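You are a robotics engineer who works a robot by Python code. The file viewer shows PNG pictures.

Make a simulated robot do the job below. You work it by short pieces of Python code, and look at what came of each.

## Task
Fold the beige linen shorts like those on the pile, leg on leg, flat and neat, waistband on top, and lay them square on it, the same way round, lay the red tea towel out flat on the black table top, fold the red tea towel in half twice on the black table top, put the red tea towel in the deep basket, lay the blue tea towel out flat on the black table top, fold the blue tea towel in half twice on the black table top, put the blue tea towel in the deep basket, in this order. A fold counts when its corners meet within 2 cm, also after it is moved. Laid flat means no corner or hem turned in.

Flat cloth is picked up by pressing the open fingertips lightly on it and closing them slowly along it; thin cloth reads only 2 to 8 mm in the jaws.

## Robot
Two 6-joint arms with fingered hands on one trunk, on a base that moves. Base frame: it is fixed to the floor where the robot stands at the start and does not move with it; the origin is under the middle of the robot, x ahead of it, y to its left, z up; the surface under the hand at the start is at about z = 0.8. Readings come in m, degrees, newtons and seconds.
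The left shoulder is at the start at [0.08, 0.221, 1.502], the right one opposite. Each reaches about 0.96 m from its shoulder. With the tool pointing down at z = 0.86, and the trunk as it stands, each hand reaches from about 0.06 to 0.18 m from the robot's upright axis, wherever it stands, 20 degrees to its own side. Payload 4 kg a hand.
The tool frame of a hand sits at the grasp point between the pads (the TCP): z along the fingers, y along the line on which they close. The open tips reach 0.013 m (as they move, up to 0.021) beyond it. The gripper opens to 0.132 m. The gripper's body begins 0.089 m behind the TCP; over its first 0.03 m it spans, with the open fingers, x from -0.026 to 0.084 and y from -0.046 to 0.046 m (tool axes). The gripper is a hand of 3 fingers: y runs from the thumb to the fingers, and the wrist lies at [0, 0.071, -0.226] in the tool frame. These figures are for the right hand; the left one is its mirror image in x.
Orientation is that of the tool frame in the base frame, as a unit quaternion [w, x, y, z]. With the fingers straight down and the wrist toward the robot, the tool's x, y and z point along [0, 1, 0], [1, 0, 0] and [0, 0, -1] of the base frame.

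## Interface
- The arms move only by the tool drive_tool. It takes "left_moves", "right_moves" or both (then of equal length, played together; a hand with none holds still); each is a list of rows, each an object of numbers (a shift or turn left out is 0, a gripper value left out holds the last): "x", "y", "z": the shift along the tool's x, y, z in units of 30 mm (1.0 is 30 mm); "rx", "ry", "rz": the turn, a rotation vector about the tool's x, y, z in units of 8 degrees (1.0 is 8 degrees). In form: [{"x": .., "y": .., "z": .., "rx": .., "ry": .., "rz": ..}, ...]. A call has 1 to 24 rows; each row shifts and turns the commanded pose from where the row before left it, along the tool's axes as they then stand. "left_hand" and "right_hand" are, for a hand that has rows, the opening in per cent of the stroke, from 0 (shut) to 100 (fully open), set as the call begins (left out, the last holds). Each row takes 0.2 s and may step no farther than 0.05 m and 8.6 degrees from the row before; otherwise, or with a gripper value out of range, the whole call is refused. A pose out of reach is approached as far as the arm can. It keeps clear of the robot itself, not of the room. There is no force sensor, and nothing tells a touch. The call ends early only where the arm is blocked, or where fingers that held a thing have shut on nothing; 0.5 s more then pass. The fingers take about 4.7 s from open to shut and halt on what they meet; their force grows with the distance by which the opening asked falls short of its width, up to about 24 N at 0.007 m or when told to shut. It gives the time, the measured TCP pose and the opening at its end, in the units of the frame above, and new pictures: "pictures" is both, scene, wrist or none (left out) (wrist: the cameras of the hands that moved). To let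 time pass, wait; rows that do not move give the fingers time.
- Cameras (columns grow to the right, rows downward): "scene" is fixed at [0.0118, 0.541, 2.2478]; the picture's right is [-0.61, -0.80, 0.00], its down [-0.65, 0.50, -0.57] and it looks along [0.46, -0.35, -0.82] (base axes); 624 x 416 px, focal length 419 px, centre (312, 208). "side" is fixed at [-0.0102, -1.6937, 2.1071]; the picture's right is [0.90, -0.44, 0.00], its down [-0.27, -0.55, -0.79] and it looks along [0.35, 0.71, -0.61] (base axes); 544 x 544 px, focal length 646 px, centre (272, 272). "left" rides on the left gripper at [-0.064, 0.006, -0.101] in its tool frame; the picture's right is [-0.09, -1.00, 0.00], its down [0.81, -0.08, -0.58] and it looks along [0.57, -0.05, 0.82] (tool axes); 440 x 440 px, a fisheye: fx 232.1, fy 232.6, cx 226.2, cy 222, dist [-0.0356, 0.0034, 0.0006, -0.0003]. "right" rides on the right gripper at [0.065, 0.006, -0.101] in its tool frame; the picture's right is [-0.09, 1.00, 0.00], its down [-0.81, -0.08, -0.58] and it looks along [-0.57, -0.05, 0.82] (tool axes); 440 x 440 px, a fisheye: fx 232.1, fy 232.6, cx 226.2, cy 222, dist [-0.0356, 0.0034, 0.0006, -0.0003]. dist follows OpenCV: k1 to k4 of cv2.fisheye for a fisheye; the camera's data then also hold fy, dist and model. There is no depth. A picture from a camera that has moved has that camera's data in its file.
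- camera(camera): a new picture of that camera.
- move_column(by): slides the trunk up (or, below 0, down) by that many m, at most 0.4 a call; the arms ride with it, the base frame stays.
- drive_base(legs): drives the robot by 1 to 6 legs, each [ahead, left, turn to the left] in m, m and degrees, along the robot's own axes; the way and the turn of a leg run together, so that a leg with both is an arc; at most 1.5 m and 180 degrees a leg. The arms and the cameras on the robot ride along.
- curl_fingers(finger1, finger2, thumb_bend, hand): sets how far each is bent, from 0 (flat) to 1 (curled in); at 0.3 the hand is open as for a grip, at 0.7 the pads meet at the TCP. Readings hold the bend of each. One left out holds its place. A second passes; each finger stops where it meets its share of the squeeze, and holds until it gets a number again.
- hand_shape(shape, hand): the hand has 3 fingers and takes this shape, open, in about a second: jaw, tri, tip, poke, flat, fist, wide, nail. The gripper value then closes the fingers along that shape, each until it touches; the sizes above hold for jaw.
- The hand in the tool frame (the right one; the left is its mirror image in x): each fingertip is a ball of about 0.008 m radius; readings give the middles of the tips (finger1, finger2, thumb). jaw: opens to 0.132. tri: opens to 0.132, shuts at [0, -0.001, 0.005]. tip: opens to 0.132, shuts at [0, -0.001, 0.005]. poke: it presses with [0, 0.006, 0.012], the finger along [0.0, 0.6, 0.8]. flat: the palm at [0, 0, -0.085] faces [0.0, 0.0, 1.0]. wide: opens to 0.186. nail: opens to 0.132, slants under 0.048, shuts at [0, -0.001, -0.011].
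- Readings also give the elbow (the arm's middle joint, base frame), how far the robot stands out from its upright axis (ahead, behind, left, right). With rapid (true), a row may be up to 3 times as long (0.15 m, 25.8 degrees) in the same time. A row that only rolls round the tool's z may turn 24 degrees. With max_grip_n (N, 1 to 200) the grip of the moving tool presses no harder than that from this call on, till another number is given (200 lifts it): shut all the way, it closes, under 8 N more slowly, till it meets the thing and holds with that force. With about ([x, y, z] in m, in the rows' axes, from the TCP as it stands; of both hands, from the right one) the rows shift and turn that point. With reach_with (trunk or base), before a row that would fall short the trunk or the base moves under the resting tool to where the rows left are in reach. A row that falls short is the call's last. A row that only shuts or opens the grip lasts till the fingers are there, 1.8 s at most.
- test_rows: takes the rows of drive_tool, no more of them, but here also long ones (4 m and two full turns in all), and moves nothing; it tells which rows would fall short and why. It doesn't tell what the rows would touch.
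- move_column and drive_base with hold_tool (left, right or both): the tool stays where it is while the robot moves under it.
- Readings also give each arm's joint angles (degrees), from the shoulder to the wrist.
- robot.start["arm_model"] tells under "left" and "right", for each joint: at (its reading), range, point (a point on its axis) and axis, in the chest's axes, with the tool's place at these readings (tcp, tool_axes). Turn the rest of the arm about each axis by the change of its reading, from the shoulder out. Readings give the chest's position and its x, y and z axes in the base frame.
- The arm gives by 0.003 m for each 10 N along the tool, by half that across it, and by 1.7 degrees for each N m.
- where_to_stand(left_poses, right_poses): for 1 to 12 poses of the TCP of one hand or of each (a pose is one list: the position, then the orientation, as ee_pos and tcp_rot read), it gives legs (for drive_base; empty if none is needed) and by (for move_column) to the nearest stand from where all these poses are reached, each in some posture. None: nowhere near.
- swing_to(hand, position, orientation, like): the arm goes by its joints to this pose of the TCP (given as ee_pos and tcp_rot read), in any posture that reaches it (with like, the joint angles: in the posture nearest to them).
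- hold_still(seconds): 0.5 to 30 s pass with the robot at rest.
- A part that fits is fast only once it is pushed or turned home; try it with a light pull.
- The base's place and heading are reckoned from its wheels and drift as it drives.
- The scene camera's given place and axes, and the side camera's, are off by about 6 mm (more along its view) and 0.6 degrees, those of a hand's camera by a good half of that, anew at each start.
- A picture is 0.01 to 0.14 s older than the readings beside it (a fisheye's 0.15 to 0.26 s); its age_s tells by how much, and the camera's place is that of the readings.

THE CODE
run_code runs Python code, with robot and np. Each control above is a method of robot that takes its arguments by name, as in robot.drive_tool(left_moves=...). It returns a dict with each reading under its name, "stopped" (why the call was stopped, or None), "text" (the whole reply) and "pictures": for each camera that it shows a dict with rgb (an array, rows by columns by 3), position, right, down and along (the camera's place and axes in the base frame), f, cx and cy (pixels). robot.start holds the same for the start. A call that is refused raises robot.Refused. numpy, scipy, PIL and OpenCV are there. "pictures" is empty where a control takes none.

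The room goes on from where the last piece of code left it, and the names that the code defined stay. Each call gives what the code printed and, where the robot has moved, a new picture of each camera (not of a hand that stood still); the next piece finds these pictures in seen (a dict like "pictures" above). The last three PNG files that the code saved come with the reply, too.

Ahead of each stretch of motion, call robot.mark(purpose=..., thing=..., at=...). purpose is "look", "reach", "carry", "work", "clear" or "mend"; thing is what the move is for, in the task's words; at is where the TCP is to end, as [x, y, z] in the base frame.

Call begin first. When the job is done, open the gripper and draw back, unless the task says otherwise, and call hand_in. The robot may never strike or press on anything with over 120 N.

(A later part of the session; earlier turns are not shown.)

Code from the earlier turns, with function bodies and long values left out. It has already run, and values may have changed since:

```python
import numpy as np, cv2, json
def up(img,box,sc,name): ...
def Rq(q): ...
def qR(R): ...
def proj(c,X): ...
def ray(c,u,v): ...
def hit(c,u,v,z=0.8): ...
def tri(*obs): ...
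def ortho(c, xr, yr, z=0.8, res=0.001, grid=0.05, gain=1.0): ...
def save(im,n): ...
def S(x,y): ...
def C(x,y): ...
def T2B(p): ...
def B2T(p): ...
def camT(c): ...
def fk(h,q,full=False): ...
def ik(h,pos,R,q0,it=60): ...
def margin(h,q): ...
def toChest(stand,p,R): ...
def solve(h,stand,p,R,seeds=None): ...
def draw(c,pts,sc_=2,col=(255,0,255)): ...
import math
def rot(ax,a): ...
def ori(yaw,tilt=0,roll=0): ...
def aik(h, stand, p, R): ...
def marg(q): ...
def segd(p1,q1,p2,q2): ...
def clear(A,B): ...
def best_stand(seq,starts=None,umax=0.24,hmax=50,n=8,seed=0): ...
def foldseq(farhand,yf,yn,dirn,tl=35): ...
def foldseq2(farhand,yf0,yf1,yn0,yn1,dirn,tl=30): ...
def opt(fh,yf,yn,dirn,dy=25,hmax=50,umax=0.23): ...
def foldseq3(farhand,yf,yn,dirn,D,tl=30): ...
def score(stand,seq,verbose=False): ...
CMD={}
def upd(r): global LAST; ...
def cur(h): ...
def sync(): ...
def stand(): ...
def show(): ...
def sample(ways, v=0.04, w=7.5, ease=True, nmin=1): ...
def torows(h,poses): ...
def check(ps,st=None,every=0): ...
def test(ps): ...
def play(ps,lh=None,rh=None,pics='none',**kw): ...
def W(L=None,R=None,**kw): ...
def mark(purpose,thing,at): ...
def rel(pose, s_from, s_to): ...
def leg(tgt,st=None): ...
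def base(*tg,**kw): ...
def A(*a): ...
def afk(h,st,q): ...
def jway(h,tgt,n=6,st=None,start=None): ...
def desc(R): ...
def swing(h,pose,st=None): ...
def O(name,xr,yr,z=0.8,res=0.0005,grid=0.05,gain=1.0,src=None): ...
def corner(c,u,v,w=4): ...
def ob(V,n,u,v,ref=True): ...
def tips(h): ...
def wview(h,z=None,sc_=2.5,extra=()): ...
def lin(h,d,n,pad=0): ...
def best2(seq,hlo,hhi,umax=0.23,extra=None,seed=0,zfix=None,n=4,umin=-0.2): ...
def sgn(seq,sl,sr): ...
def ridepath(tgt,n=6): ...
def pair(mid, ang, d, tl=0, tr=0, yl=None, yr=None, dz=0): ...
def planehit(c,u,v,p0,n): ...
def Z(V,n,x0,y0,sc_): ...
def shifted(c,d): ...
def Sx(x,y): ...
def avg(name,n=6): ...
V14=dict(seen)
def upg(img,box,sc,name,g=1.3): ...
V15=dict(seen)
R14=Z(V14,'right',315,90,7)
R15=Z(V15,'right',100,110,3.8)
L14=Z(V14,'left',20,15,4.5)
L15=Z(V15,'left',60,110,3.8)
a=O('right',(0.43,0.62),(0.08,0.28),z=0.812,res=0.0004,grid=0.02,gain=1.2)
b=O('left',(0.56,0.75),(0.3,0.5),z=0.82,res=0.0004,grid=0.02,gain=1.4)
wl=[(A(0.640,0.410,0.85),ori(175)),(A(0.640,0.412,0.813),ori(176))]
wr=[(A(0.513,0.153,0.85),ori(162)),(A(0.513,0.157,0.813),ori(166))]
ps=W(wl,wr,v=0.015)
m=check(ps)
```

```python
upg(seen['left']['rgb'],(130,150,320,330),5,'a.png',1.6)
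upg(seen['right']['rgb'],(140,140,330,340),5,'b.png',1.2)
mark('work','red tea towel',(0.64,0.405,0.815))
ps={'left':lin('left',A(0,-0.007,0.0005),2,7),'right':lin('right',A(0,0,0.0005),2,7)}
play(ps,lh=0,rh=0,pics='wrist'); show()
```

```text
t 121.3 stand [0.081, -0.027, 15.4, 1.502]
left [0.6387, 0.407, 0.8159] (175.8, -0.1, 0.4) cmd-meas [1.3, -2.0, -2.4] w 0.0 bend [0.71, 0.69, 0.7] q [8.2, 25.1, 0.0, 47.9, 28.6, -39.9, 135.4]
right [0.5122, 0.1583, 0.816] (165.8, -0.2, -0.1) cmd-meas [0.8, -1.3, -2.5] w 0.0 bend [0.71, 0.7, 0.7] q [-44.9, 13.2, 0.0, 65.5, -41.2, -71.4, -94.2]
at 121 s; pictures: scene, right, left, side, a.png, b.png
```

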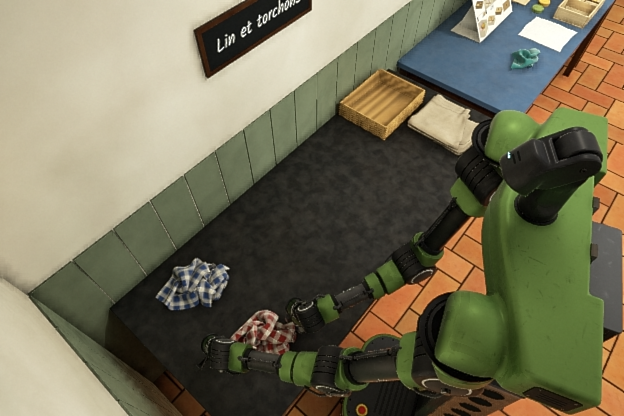

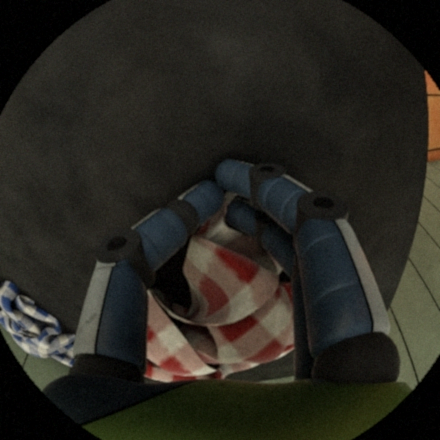

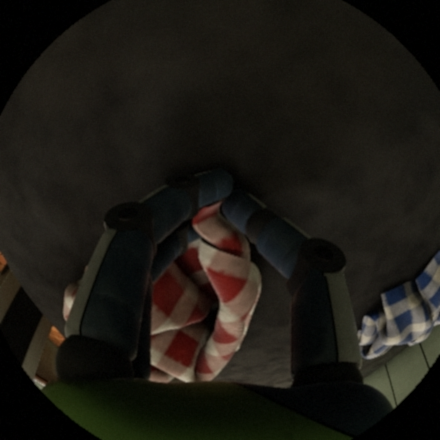

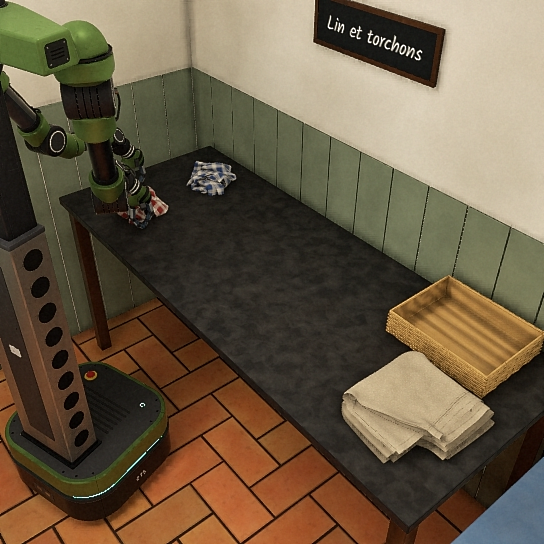

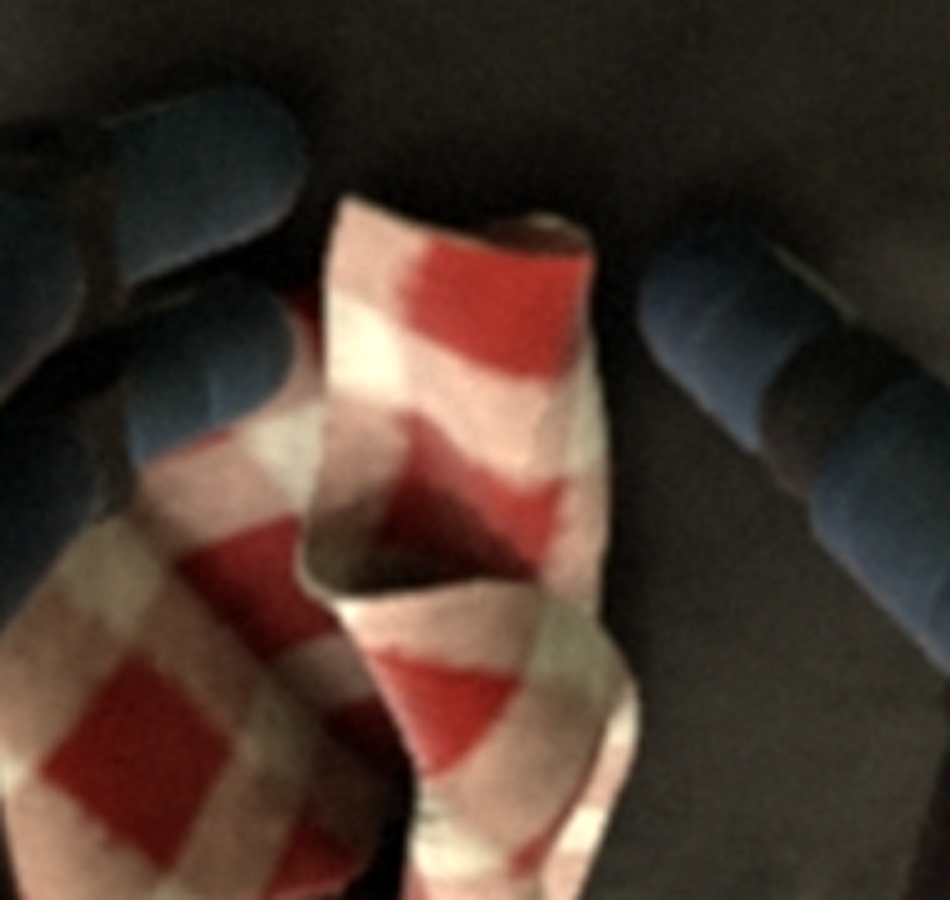

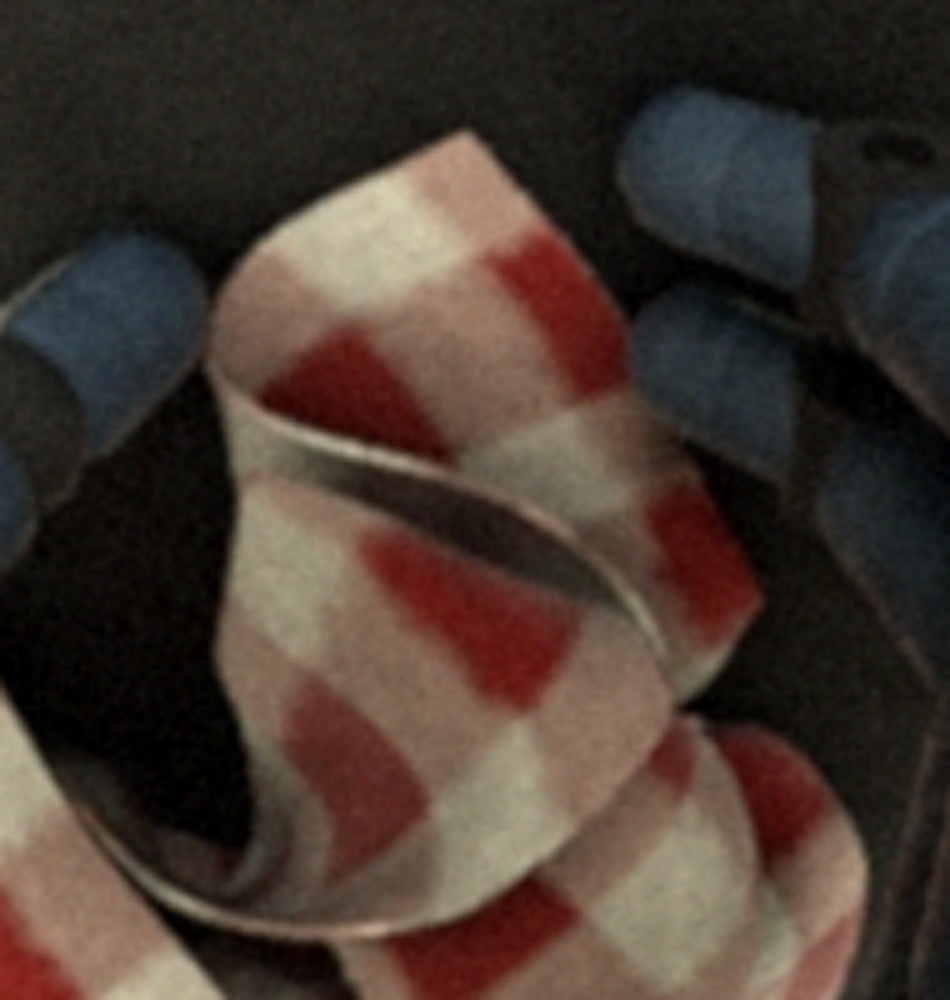

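```python
mark('work','red tea towel',(0.6,0.1,1.1))
ps=W([(A(0.64,0.405,0.86),ori(176)),(A(0.63,0.385,0.96),ori(174))],[(A(0.513,0.155,0.86),ori(166)),(A(0.54,0.10,0.96),ori(166))],v=0.02); m=check(ps)
if m[0]>3 and m[1]>0: play(ps,pics='wrist'); show()
```

```text
rows 10 margin (22.3, 'left', 9, [7.0, 17.0, 83.0, 19.0, -66.0, 150.0]) clear (0.056, 2) jump 6 minj4 50
t 124.1 stand [0.082, -0.027, 15.4, 1.502]
left [0.6284, 0.3867, 0.9598] (174.0, -0.2, 0.1) cmd-meas [1.6, -1.7, 0.2] w 0.0 bend [0.71, 0.69, 0.7] q [6.6, 17.3, 0.0, 84.2, 19.5, -66.1, 149.6]
right [0.5382, 0.1011, 0.9603] (165.7, -0.0, 0.2) cmd-meas [1.8, -1.1, -0.3] w 0.0 bend [0.74, 0.7, 0.7] q [-37.9, 6.0, 0.0, 99.3, -36.6, -88.0, -116.7]
at 124 s; pictures: scene, right, left, side
```

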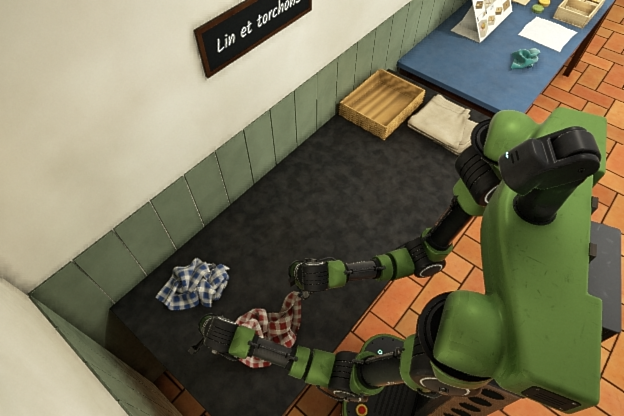

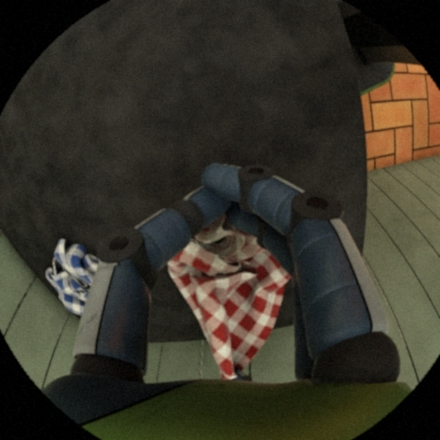

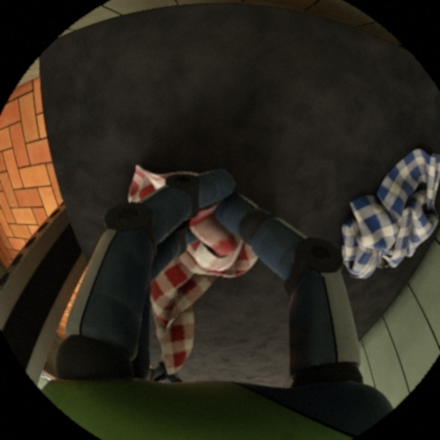

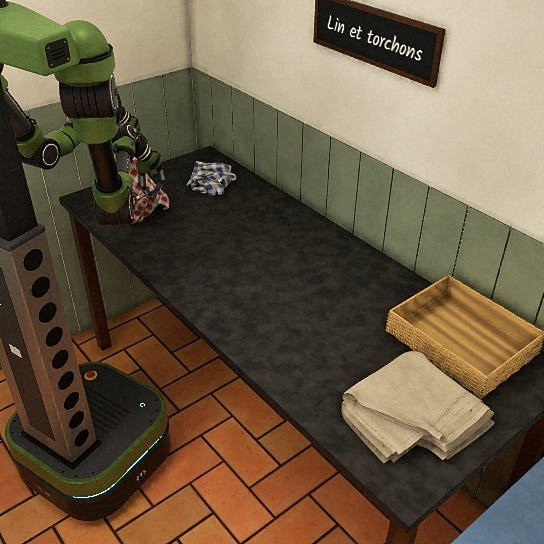

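```python
ps=W([(A(0.64,0.33,1.08),ori(168,-5)),(A(0.66,0.20,1.2),ori(155,-15))],[(A(0.58,0.0,1.08),ori(163,-5)),(A(0.66,-0.20,1.2),ori(155,-15))],v=0.03); m=check(ps,every=4)
if m[0]>3 and m[1]>0: play(ps,pics='wrist'); show()
```

```text
0 {'left': [6.0, 17.0, 86.0, 19.0, -67.0, 150.0], 'right': [-37.0, 6.0, 101.0, -36.0, -89.0, -118.0]} 0.108
4 {'left': [3.0, 18.0, 98.0, 20.0, -77.0, 153.0], 'right': [-30.0, 4.0, 117.0, -38.0, -95.0, -131.0]} 0.159
8 {'left': [-1.0, 19.0, 107.0, 23.0, -83.0, 155.0], 'right': [-19.0, 4.0, 128.0, -38.0, -97.0, -143.0]} 0.212
12 {'left': [-6.0, 22.0, 112.0, 25.0, -86.0, 158.0], 'right': [-5.0, 7.0, 134.0, -34.0, -96.0, -154.0]} 0.257
15 {'left': [-10.0, 23.0, 114.0, 25.0, -87.0, 159.0], 'right': [3.0, 10.0, 134.0, -30.0, -96.0, -159.0]} 0.266
rows 16 margin (12.5, 'right', 15, [3.0, 10.0, 134.0, -30.0, -96.0, -159.0]) clear (0.108, 0) jump 4 minj4 86
t 128.7 stand [0.082, -0.027, 15.4, 1.502]
left [0.6574, 0.2022, 1.1995] (155.0, -15.3, 0.1) cmd-meas [2.6, -2.2, 0.5] w 0.0 bend [0.71, 0.69, 0.7] q [-9.3, 23.1, 0.0, 114.6, 25.5, -86.9, 159.5]
right [0.6578, -0.1988, 1.2] (155.1, -15.1, 0.2) cmd-meas [2.2, -1.2, 0.0] w 0.0 bend [0.74, 0.7, 0.7] q [2.8, 10.1, 0.0, 135.4, -30.4, -95.9, -159.7]
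at 129 s; pictures: scene, right, left, side
```

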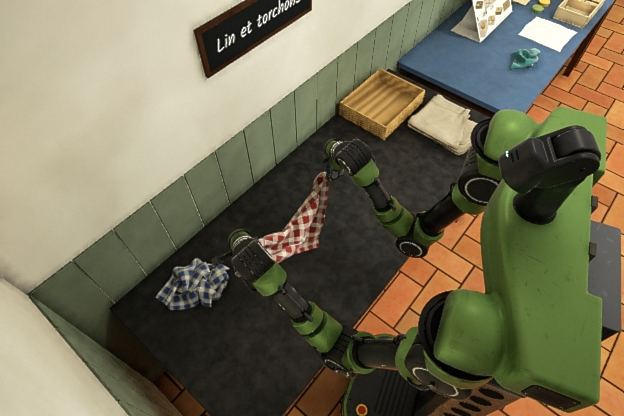

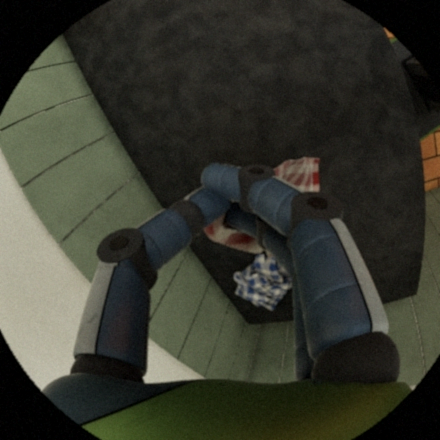

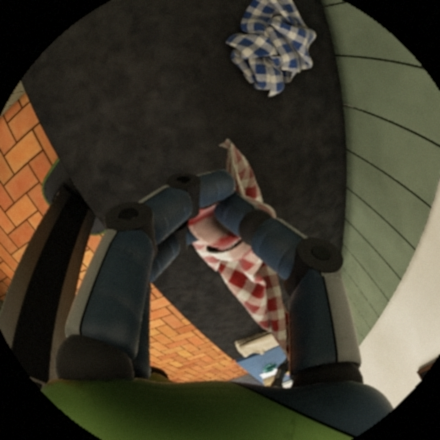

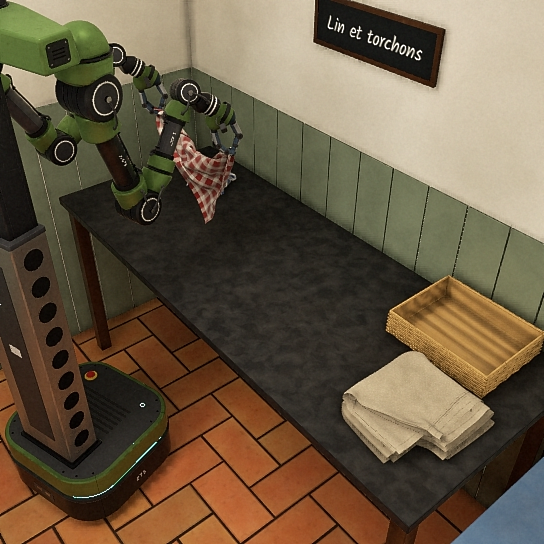

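```python
V16=dict(seen)
def vview(name,p0,e1,xr,zr,res=0.0008,src=None,gain=1.2):
    c=camT((src or seen)[name]); xs=np.arange(xr[0],xr[1],res); zs=np.arange(zr[1],zr[0],-res)
    X,Zz=np.meshgrid(xs,zs); pts=A(p0[0],p0[1],0)+X[...,None]*np.asarray(e1)+Zz[...,None]*A(0,0,1)
    uv=proj(c,pts).astype(np.float32); im=cv2.remap(c['rgb'],uv[...,0],uv[...,1],cv2.INTER_CUBIC)
    im=np.clip(im*gain,0,255).astype(np.uint8); ov=im.copy()
    for g in np.arange(np.ceil(xr[0]/.05)*.05,xr[1],.05):
        q=int((g-xr[0])/res); cv2.line(ov,(q,0),(q,im.shape[0]),(0,255,255),1); cv2.putText(im,'%.2f'%g,(q-14,10),0,0.38,(255,255,0),1)
    for g in np.arange(np.ceil(zr[0]/.05)*.05,zr[1],.05):
        q=int((zr[1]-g)/res); cv2.line(ov,(0,q),(im.shape[1],q),(0,255,255),1); cv2.putText(im,'%.2f'%g,(0,q-2),0,0.38,(255,255,0),1)
    return cv2.addWeighted(ov,0.2,im,0.8,0)
save(np.hstack([vview(n,(0.66,0),(0,-1,0),(-0.27,0.27),(0.8,1.27)) for n in('side','scene')]),'a.png')
upg(seen['side']['rgb'],(140,95,260,235),7,'b.png',1.1)
upg(seen['left']['rgb'],(160,120,320,380),4,'c.png',1.4)
```

```text
at 129 s; pictures: a.png, b.png, c.png
```

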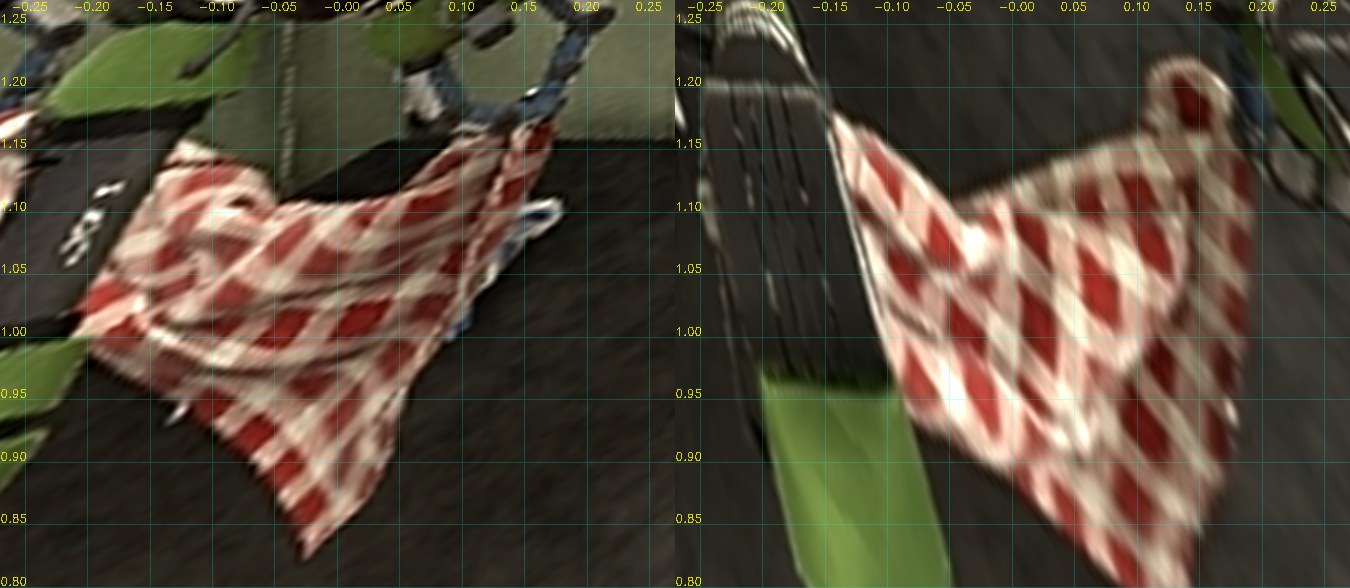

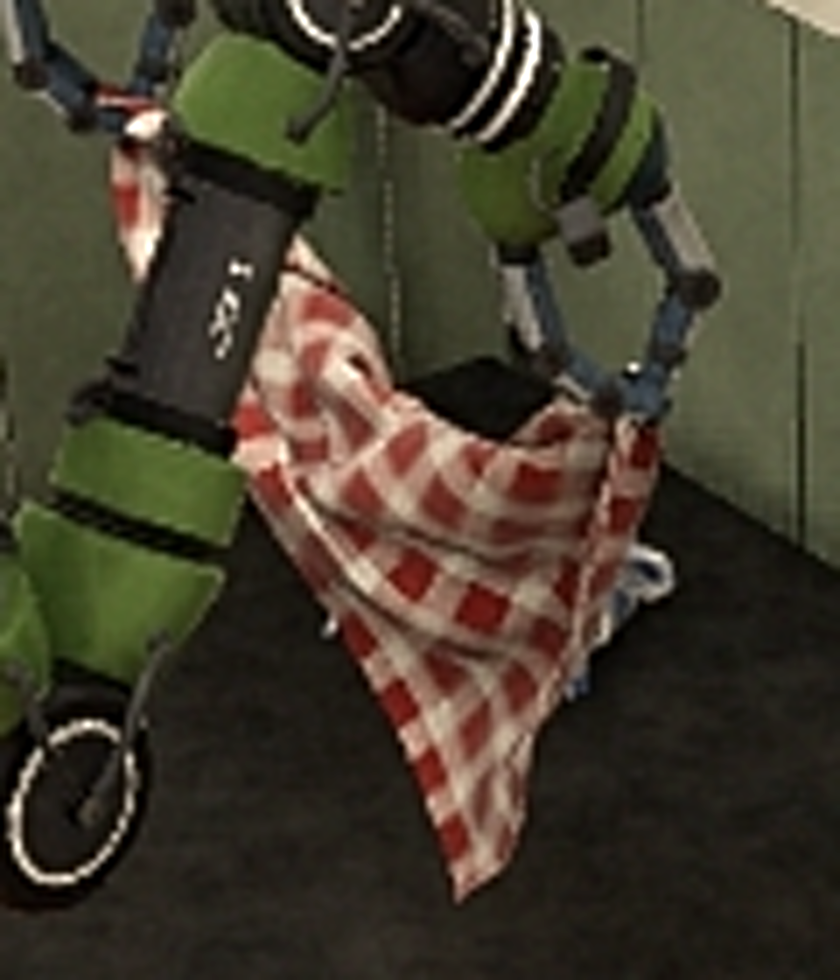

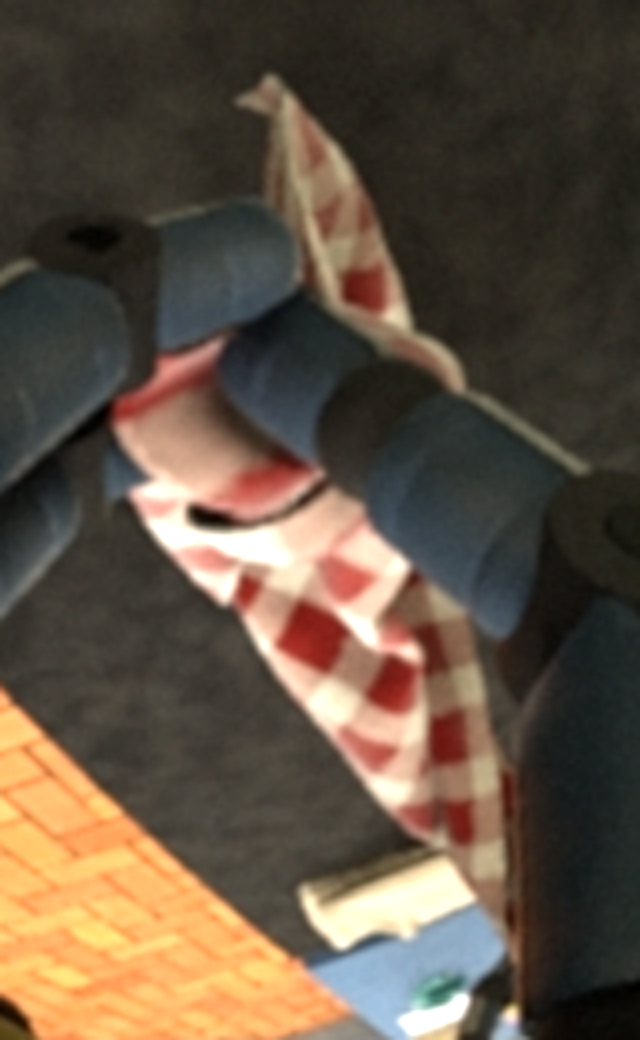

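```python
OFF=(0.02,-0.015,0)
sdT=shifted(camT(V16['side']),OFF); scT=shifted(camT(V16['scene']),(0.02,-0.005,0))
def Sx(x,y): return (sdT,140+(x+.5)/7-.5,95+(y+.5)/7-.5)
Lx=Z(V16,'left',160,120,4)
upg(seen['scene']['rgb'],(235,150,355,290),7,'a.png',1.1)
upg(seen['right']['rgb'],(190,130,350,270),6,'b.png',1.4)
print('B?',tri(Sx(460,900),(scT,318,247)),tri(Sx(460,900),(camT(V16['right']),320,158)),tri(Sx(460,900),Lx(237,100)))
print('A?',tri(Sx(240,460),Lx(237,100)),tri(Sx(240,460),Lx(272,75)))
```

```text
B? (array([ 0.62645504, -0.08122911,  0.89407291]), [0.001, 0.001]) (array([ 0.61174052, -0.10320366,  0.91070348]), [0.0001, 0.0001]) (array([0.71841014, 0.07299178, 0.77584594]), [0.0026, 0.0026])
A? (array([0.68015254, 0.1707659 , 1.01519171]), [0.0089, 0.0089]) (array([0.68870091, 0.17559911, 1.01309581]), [0.0143, 0.0143])
at 129 s; pictures: a.png, b.png
```

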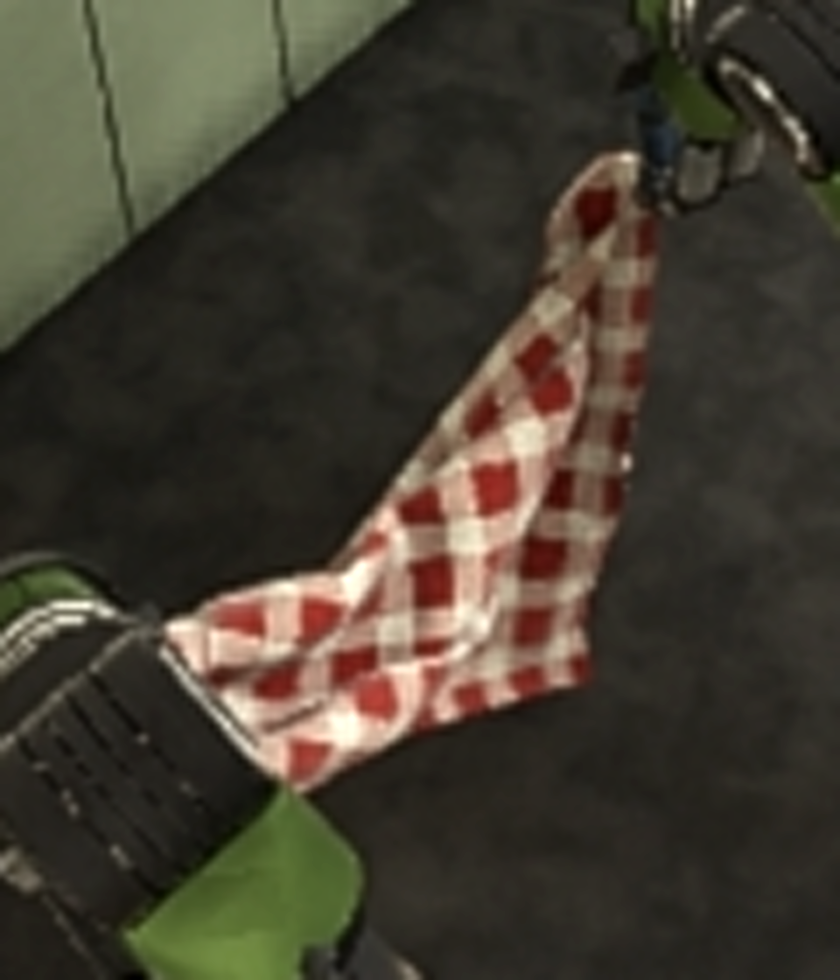

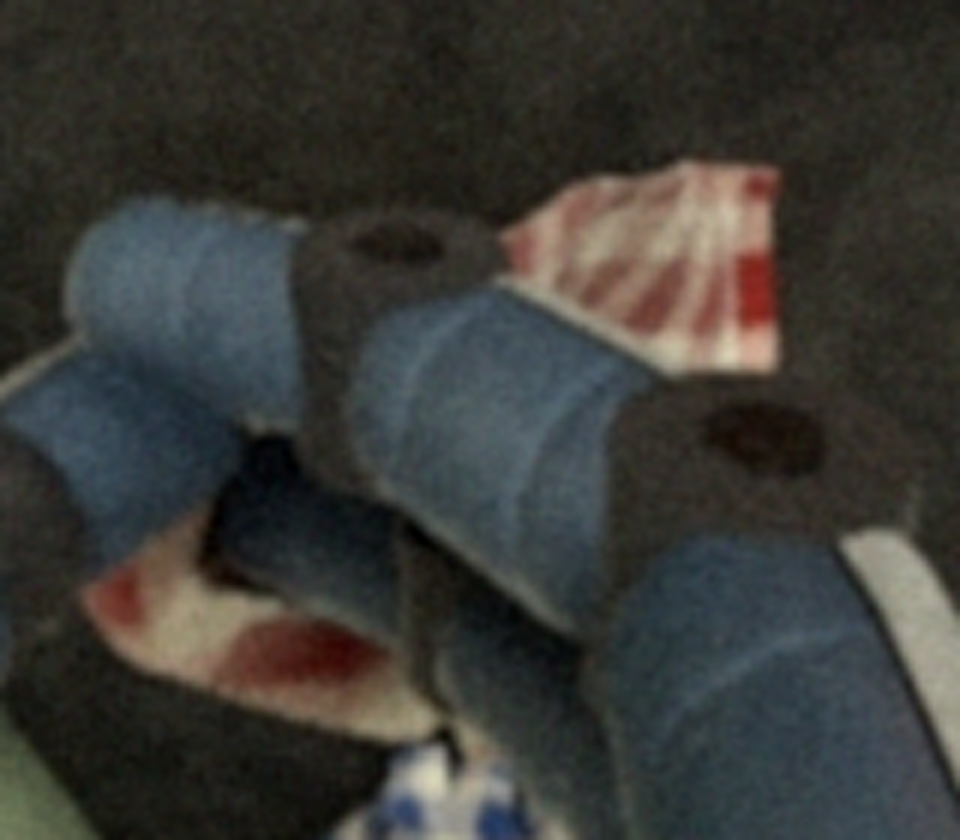

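```python
print('A?',tri(Sx(328,632),Lx(237,100)))
c=camT(V16['left']); d=ray(*Lx(237,100))
for z in(1.05,1.0,0.95,0.9,0.85):
    p=hit(*Lx(237,100),z=z); print(p.round(3),((proj(sdT,p)-A(140,95))*7).round(),((proj(scT,p)-A(235,150))*7).round())
```

```text
A? (array([0.69519219, 0.13328623, 0.92390543]), [0.004, 0.004])
[0.684 0.18  1.05 ] [245. 380.] [120. 824.]
[0.69  0.161 1.   ] [283. 479.] [152. 837.]
[0.696 0.142 0.95 ] [321. 576.] [183. 849.]
[0.702 0.122 0.9  ] [358. 671.] [211. 860.]
[0.707 0.103 0.85 ] [395. 764.] [237. 870.]
at 129 s; pictures: none, as the robot has not moved
```

```python
S5=(0.13,-0.30,18,1.502)
mark('carry','red tea towel',(0.72,-0.03,1.2))
base(S5); show()
mid=(CMD['left'][0]+CMD['right'][0])/2; print(mid)
w=[pair((0.74,mid[1],1.2),180,0.44,-15,-15,160,160)]
ps=W([a[0] for a in w],[a[1] for a in w],v=0.01); m=check(ps)
if m[0]>3 and m[1]>0: play(ps,pics='wrist'); show()
```

```text
legs [[-0.0321, -0.2756, 2.6]] -> [0.132, -0.298, 17.8, 1.502]
t 131.4 stand [0.132, -0.298, 17.8, 1.502]
left [0.6975, -0.0473, 1.1997] (157.4, -15.2, -0.0) cmd-meas [0.0, 0.0, 0.0] w 0.0 bend [0.71, 0.69, 0.7] q [-9.4, 23.2, 0.0, 114.5, 25.3, -87.0, 159.5]
right [0.7142, -0.4477, 1.1996] (157.5, -15.1, 0.1) cmd-meas [0.0, 0.0, 0.0] w 0.0 bend [0.74, 0.7, 0.7] q [2.8, 10.1, 0.0, 135.4, -30.4, -95.9, -159.7]
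[ 0.70586133 -0.24748922  1.19965   ]
rows 7 margin (9.0, 'right', 6, [8.0, 12.0, 132.0, -24.0, -93.0, -163.0]) clear (0.271, 0) jump 2 minj4 106
t 133.4 stand [0.132, -0.298, 17.8, 1.502]
left [0.7393, -0.0257, 1.1998] (159.7, -15.1, -0.1) cmd-meas [0.7, -1.8, 0.2] w 0.0 bend [0.71, 0.69, 0.7] q [-8.3, 28.2, 0.0, 105.9, 24.3, -83.4, 158.7]
right [0.7394, -0.466, 1.2003] (160.0, -15.0, 0.0) cmd-meas [0.6, -1.5, -0.3] w 0.0 bend [0.74, 0.7, 0.7] q [8.0, 12.3, 0.0, 132.5, -24.2, -93.3, -163.1]
at 134 s; pictures: scene, right, left, side
```

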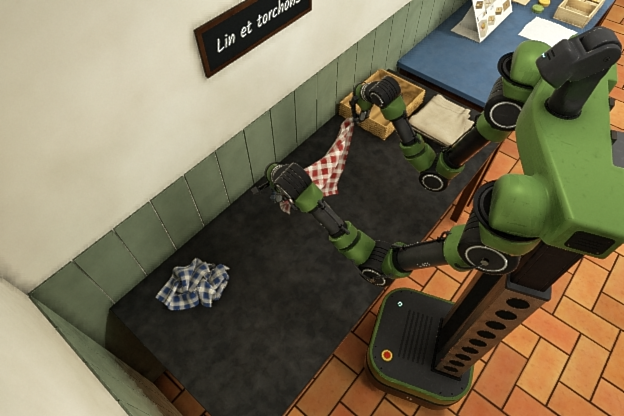

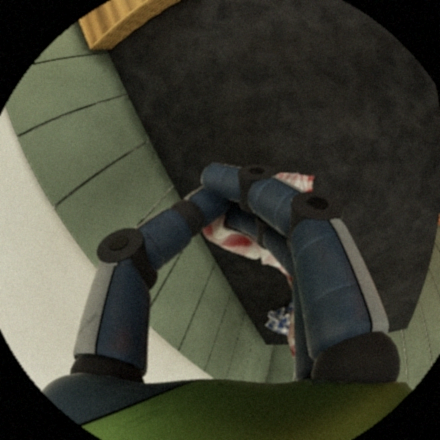

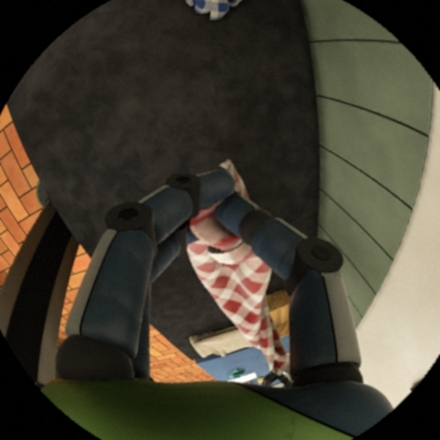

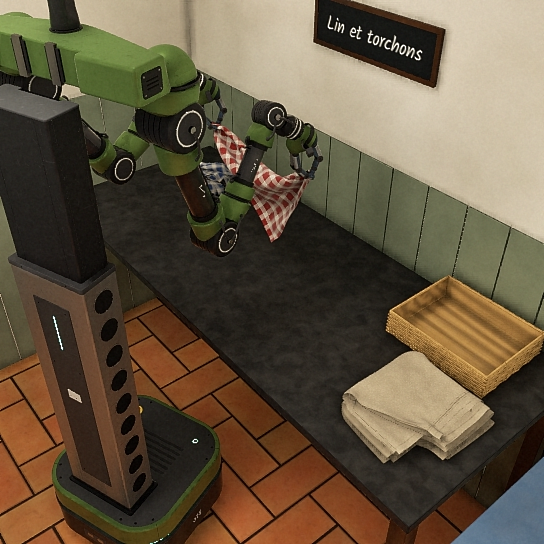

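```python
V17=dict(seen)
upg(seen['side']['rgb'],(195,110,330,255),7,'b.png',1.1)
upg(seen['scene']['rgb'],(255,100,375,230),7,'a.png',1.1)
upg(seen['left']['rgb'],(160,140,320,390),4,'c.png',1.3)
```

```text
at 134 s; pictures: b.png, a.png, c.png
```

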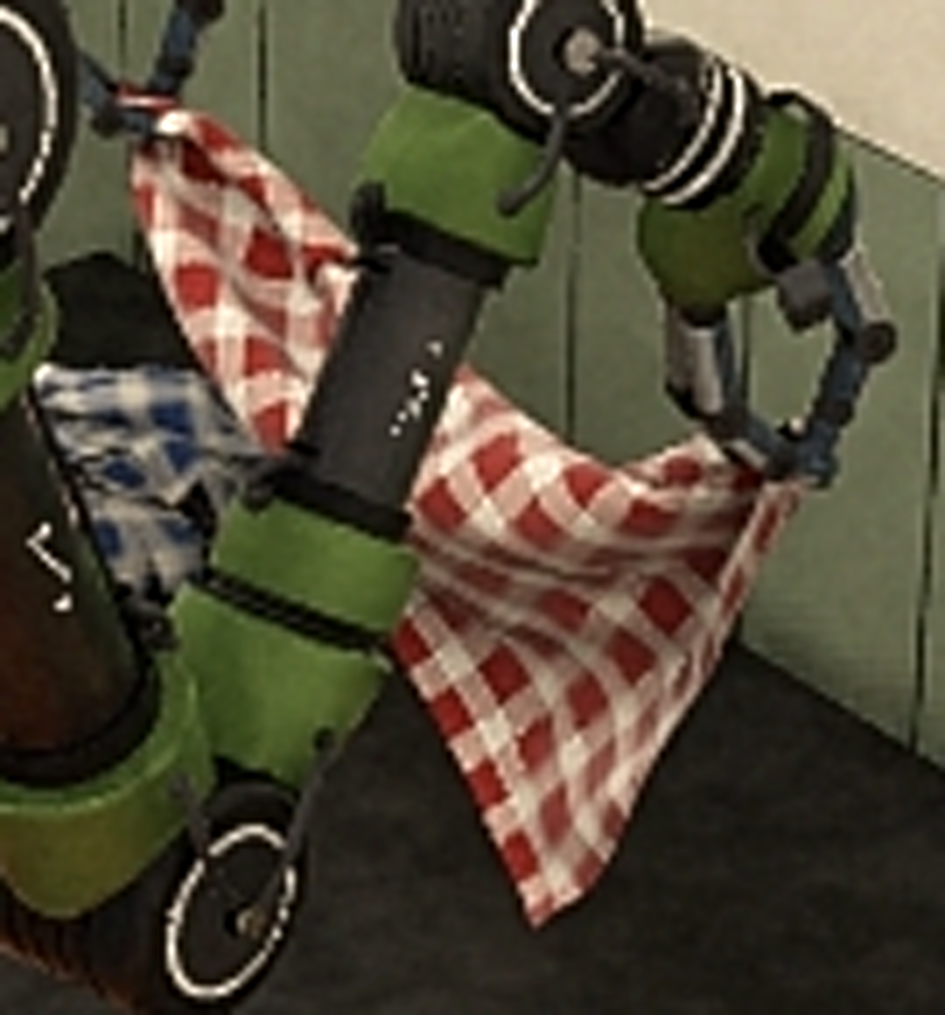

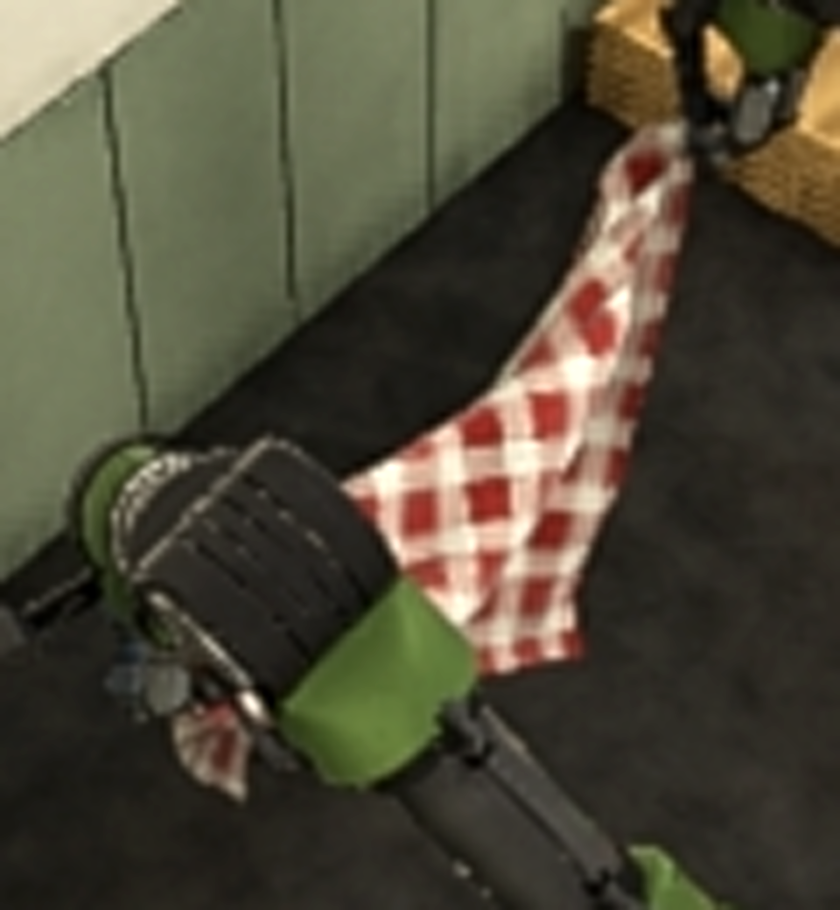

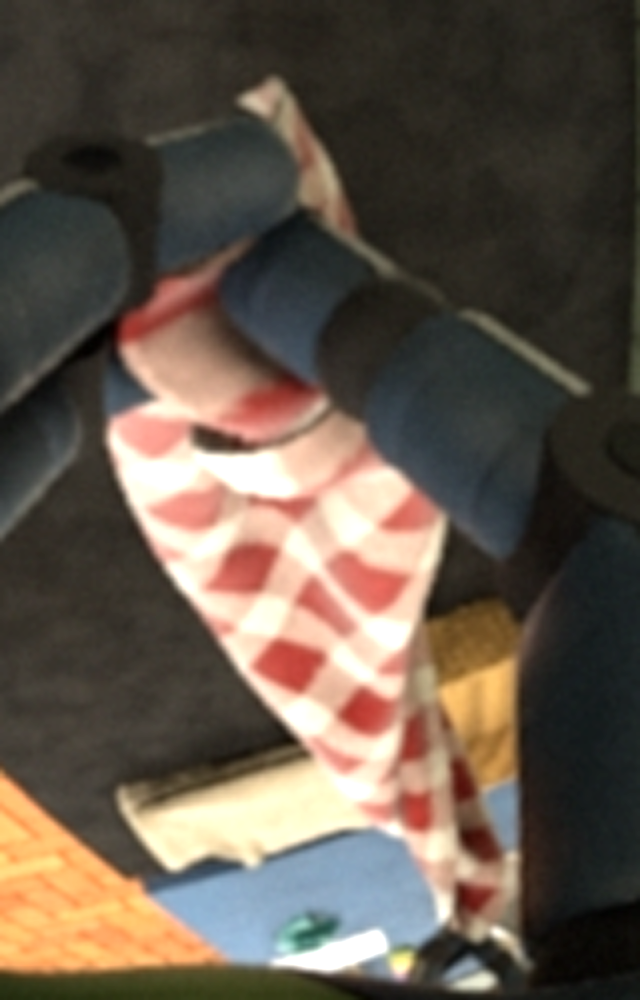

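```python
wl=[(A(0.66,-0.02,1.11),ori(160,-8)),(A(0.72,-0.02,1.03),ori(160,-8)),(A(0.79,-0.02,0.96),ori(160,-12)),(A(0.82,-0.02,0.93),ori(160,-15))]
wr=[(A(0.65,-0.45,1.10),ori(160,-8)),(A(0.71,-0.45,1.01),ori(160,-8)),(A(0.79,-0.45,0.91),ori(160,-12)),(A(0.86,-0.44,0.84),ori(160,-18))]
ps=W(wl,wr,v=0.025); m=check(ps,every=3)
mark('work','red tea towel',(0.86,-0.44,0.84))
if m[0]>3 and m[1]>0: play(ps,pics='wrist'); show()
```

```text
0 {'left': [-8.0, 27.0, 107.0, 24.0, -84.0, 159.0], 'right': [8.0, 10.0, 133.0, -24.0, -93.0, -163.0]} 0.297
3 {'left': [-7.0, 19.0, 113.0, 23.0, -85.0, 158.0], 'right': [5.0, -0.0, 138.0, -25.0, -91.0, -158.0]} 0.298
6 {'left': [-8.0, 14.0, 110.0, 22.0, -81.0, 155.0], 'right': [4.0, -8.0, 133.0, -24.0, -84.0, -153.0]} 0.298
9 {'left': [-9.0, 17.0, 96.0, 23.0, -71.0, 151.0], 'right': [6.0, -5.0, 120.0, -24.0, -74.0, -150.0]} 0.297
12 {'left': [-9.0, 21.0, 82.0, 25.0, -60.0, 147.0], 'right': [7.0, -2.0, 106.0, -26.0, -62.0, -146.0]} 0.296
15 {'left': [-9.0, 26.0, 67.0, 30.0, -49.0, 141.0], 'right': [8.0, 4.0, 90.0, -31.0, -50.0, -139.0]} 0.296
18 {'left': [-9.0, 30.0, 55.0, 36.0, -41.0, 134.0], 'right': [7.0, 11.0, 70.0, -44.0, -38.0, -124.0]} 0.286
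20 {'left': [-9.0, 31.0, 53.0, 38.0, -39.0, 131.0], 'right': [7.0, 15.0, 60.0, -52.0, -34.0, -115.0]} 0.279
rows 21 margin (9.1, 'right', 4, [4.0, -4.0, 138.0, -25.0, -90.0, -156.0]) clear (0.279, 20) jump 7 minj4 53
t 138.5 stand [0.132, -0.298, 17.8, 1.502]
left [0.8196, -0.0189, 0.9294] (160.1, -14.8, 0.2) cmd-meas [0.4, -1.1, 0.6] w 0.0 bend [0.71, 0.69, 0.7] q [-9.0, 31.4, 0.0, 53.1, 38.4, -39.8, 131.2]
right [0.8596, -0.4388, 0.8401] (160.0, -17.8, -0.2) cmd-meas [0.4, -1.2, -0.1] w 0.0 bend [0.74, 0.7, 0.7] q [6.7, 15.4, 0.0, 61.2, -51.5, -34.0, -115.8]
at 139 s; pictures: scene, right, left, side
```

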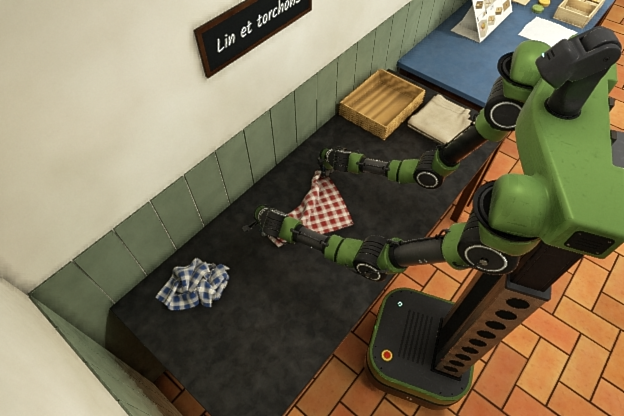

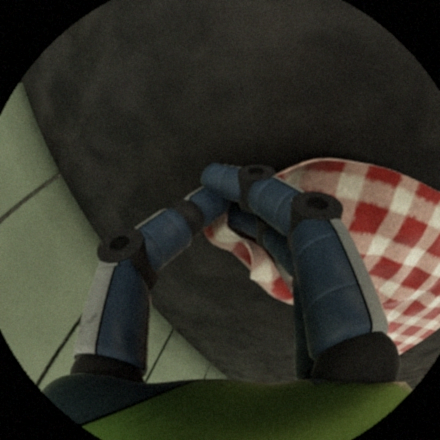

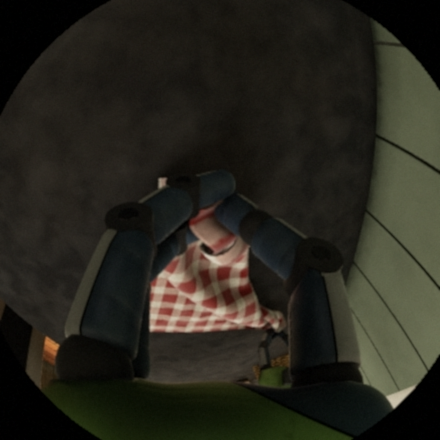

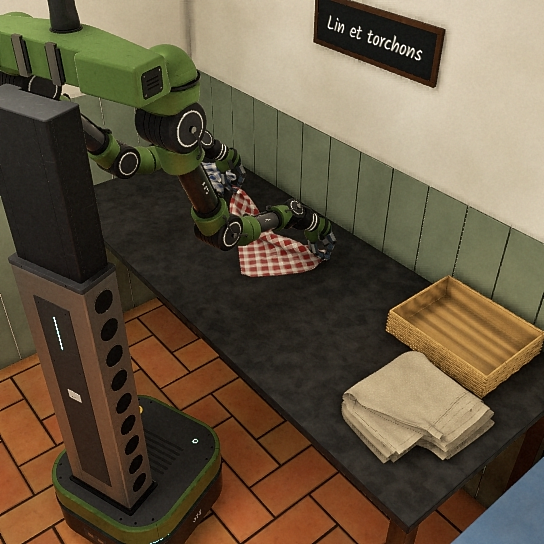

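```python
def O2(name,xr,yr,z=0.801,res=0.0007,grid=0.05,gain=1.1,src=None,off=None):
    c=camT((src or seen)[name])
    if name in('side','scene'): c=shifted(c,off if off is not None else OFFS[name])
    return ortho(c,xr,yr,z=z,res=res,grid=grid,gain=gain)
OFFS={'side':(0.02,-0.015,0),'scene':(0.02,-0.005,0)}
save(np.hstack([O2(n,(0.5,1.0),(-0.55,0.05),res=0.0008) for n in('side','scene')]),'a.png')
```

```text
at 139 s; pictures: a.png
```

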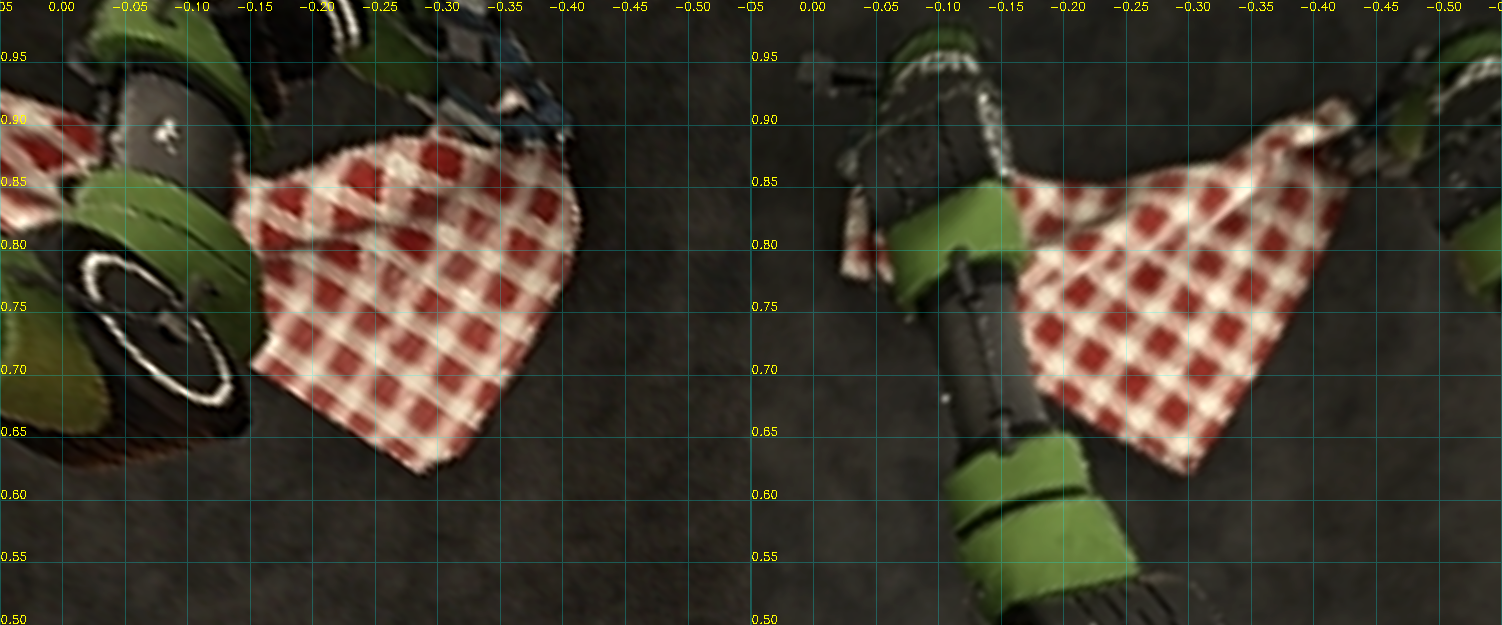

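```python
B_=A(0.62,-0.298,0); e1=A(math.cos(math.radians(-32)),math.sin(math.radians(-32)),0); e2=A(-e1[1],e1[0],0)
g=B_+e1*0.031+e2*0.022
mark('reach','red tea towel',(g[0],g[1],0.815))
play({'right':lin('right',A(0.004,-0.008,0.006),4)},rh=27)
wr=[(A(0.855,-0.465,0.89),ori(158,-12)),(A(0.74,-0.39,0.91),ori(153,-5)),(g+A(0,0,0.865),ori(148))]
ps=W(None,wr,v=0.035); m=check(ps)
if m[0]>3 and m[1]>0: play(ps,pics='wrist'); show()
```

```text
rows 11 margin (36.5, 'right', 1, [10.0, 15.0, 73.0, -33.0, -45.0, -135.0]) clear (0.152, 10) jump 11 minj4 65
t 142.9 stand [0.132, -0.298, 17.8, 1.502]
left [0.8197, -0.0185, 0.9294] (160.1, -14.8, 0.2) cmd-meas [0.3, -1.5, 0.6] w 0.0 bend [0.71, 0.69, 0.7] q [-9.0, 31.5, 0.0, 52.9, 38.5, -39.7, 131.1]
right [0.6575, -0.295, 0.8648] (148.0, -0.3, 0.1) cmd-meas [0.5, -0.7, 0.2] w 0.0366 bend [0.59, 0.59, 0.59] q [-17.5, 1.5, 0.0, 88.7, -38.2, -75.7, -107.6]
at 143 s; pictures: scene, right, side
```

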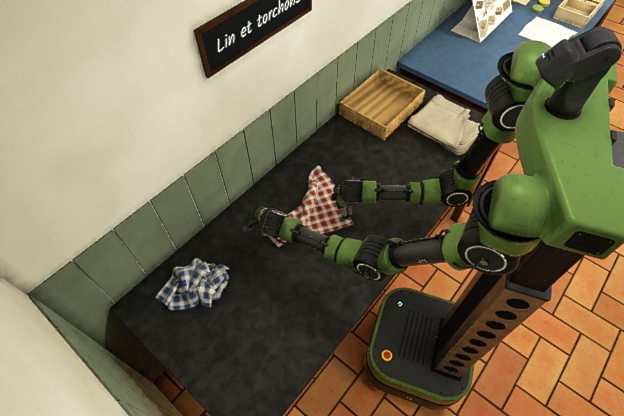

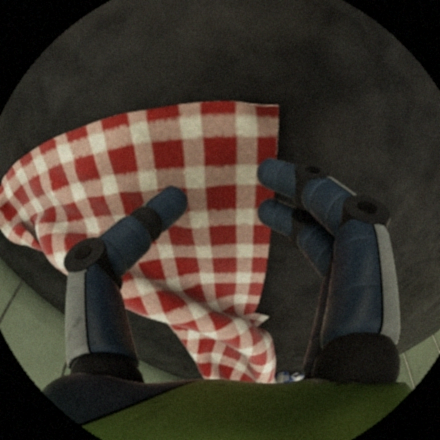

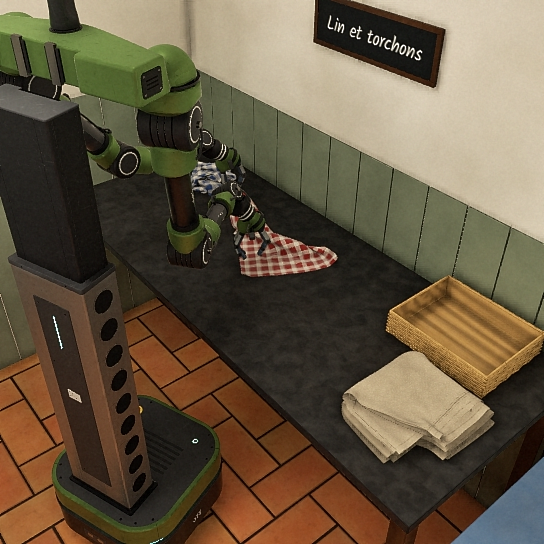

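```python
def HC(h,src=None):
    c=camT((src or seen)[h]); 
    if h=='right':
        c['position']=c['position']+c['down']*0.0042+c['right']*0.0015; c['cy']=c['cy']-1.8
    else:
        c['position']=c['position']+c['down']*0.0012+c['right']*0.001; c['cy']=c['cy']-0.6
    return c
def O2(name,xr,yr,z=0.801,res=0.0007,grid=0.05,gain=1.1,src=None,off=None,marks=()):
    c=shifted(camT((src or seen)[name]),off if off is not None else OFFS[name]) if name in('side','scene') else HC(name,src)
    im=ortho(c,xr,yr,z=z,res=res,grid=grid,gain=gain)
    for p in marks: cv2.circle(im,(int(round((yr[1]-p[1])/res)),int(round((xr[1]-p[0])/res))),max(2,int(0.008/res)),(0,255,0),1)
    return im
def hp(h,u,v,z=0.801,ref=True,src=None):
    if ref: u,v=corner((src or seen)[h],u,v,3)
    return hit(HC(h,src),u,v,z)
print(hp('right',279,104),hp('right',100,113,ref=False),hp('right',268,290,ref=False))
save(O2('right',(0.55,0.95),(-0.5,-0.05),res=0.0005,marks=tips('right')),'a.png')
```

```text
[ 0.59994851 -0.30674355  0.801     ] [ 0.70734879 -0.39085262  0.801     ] [ 0.71191996 -0.14033783  0.801     ]
at 143 s; pictures: a.png
```

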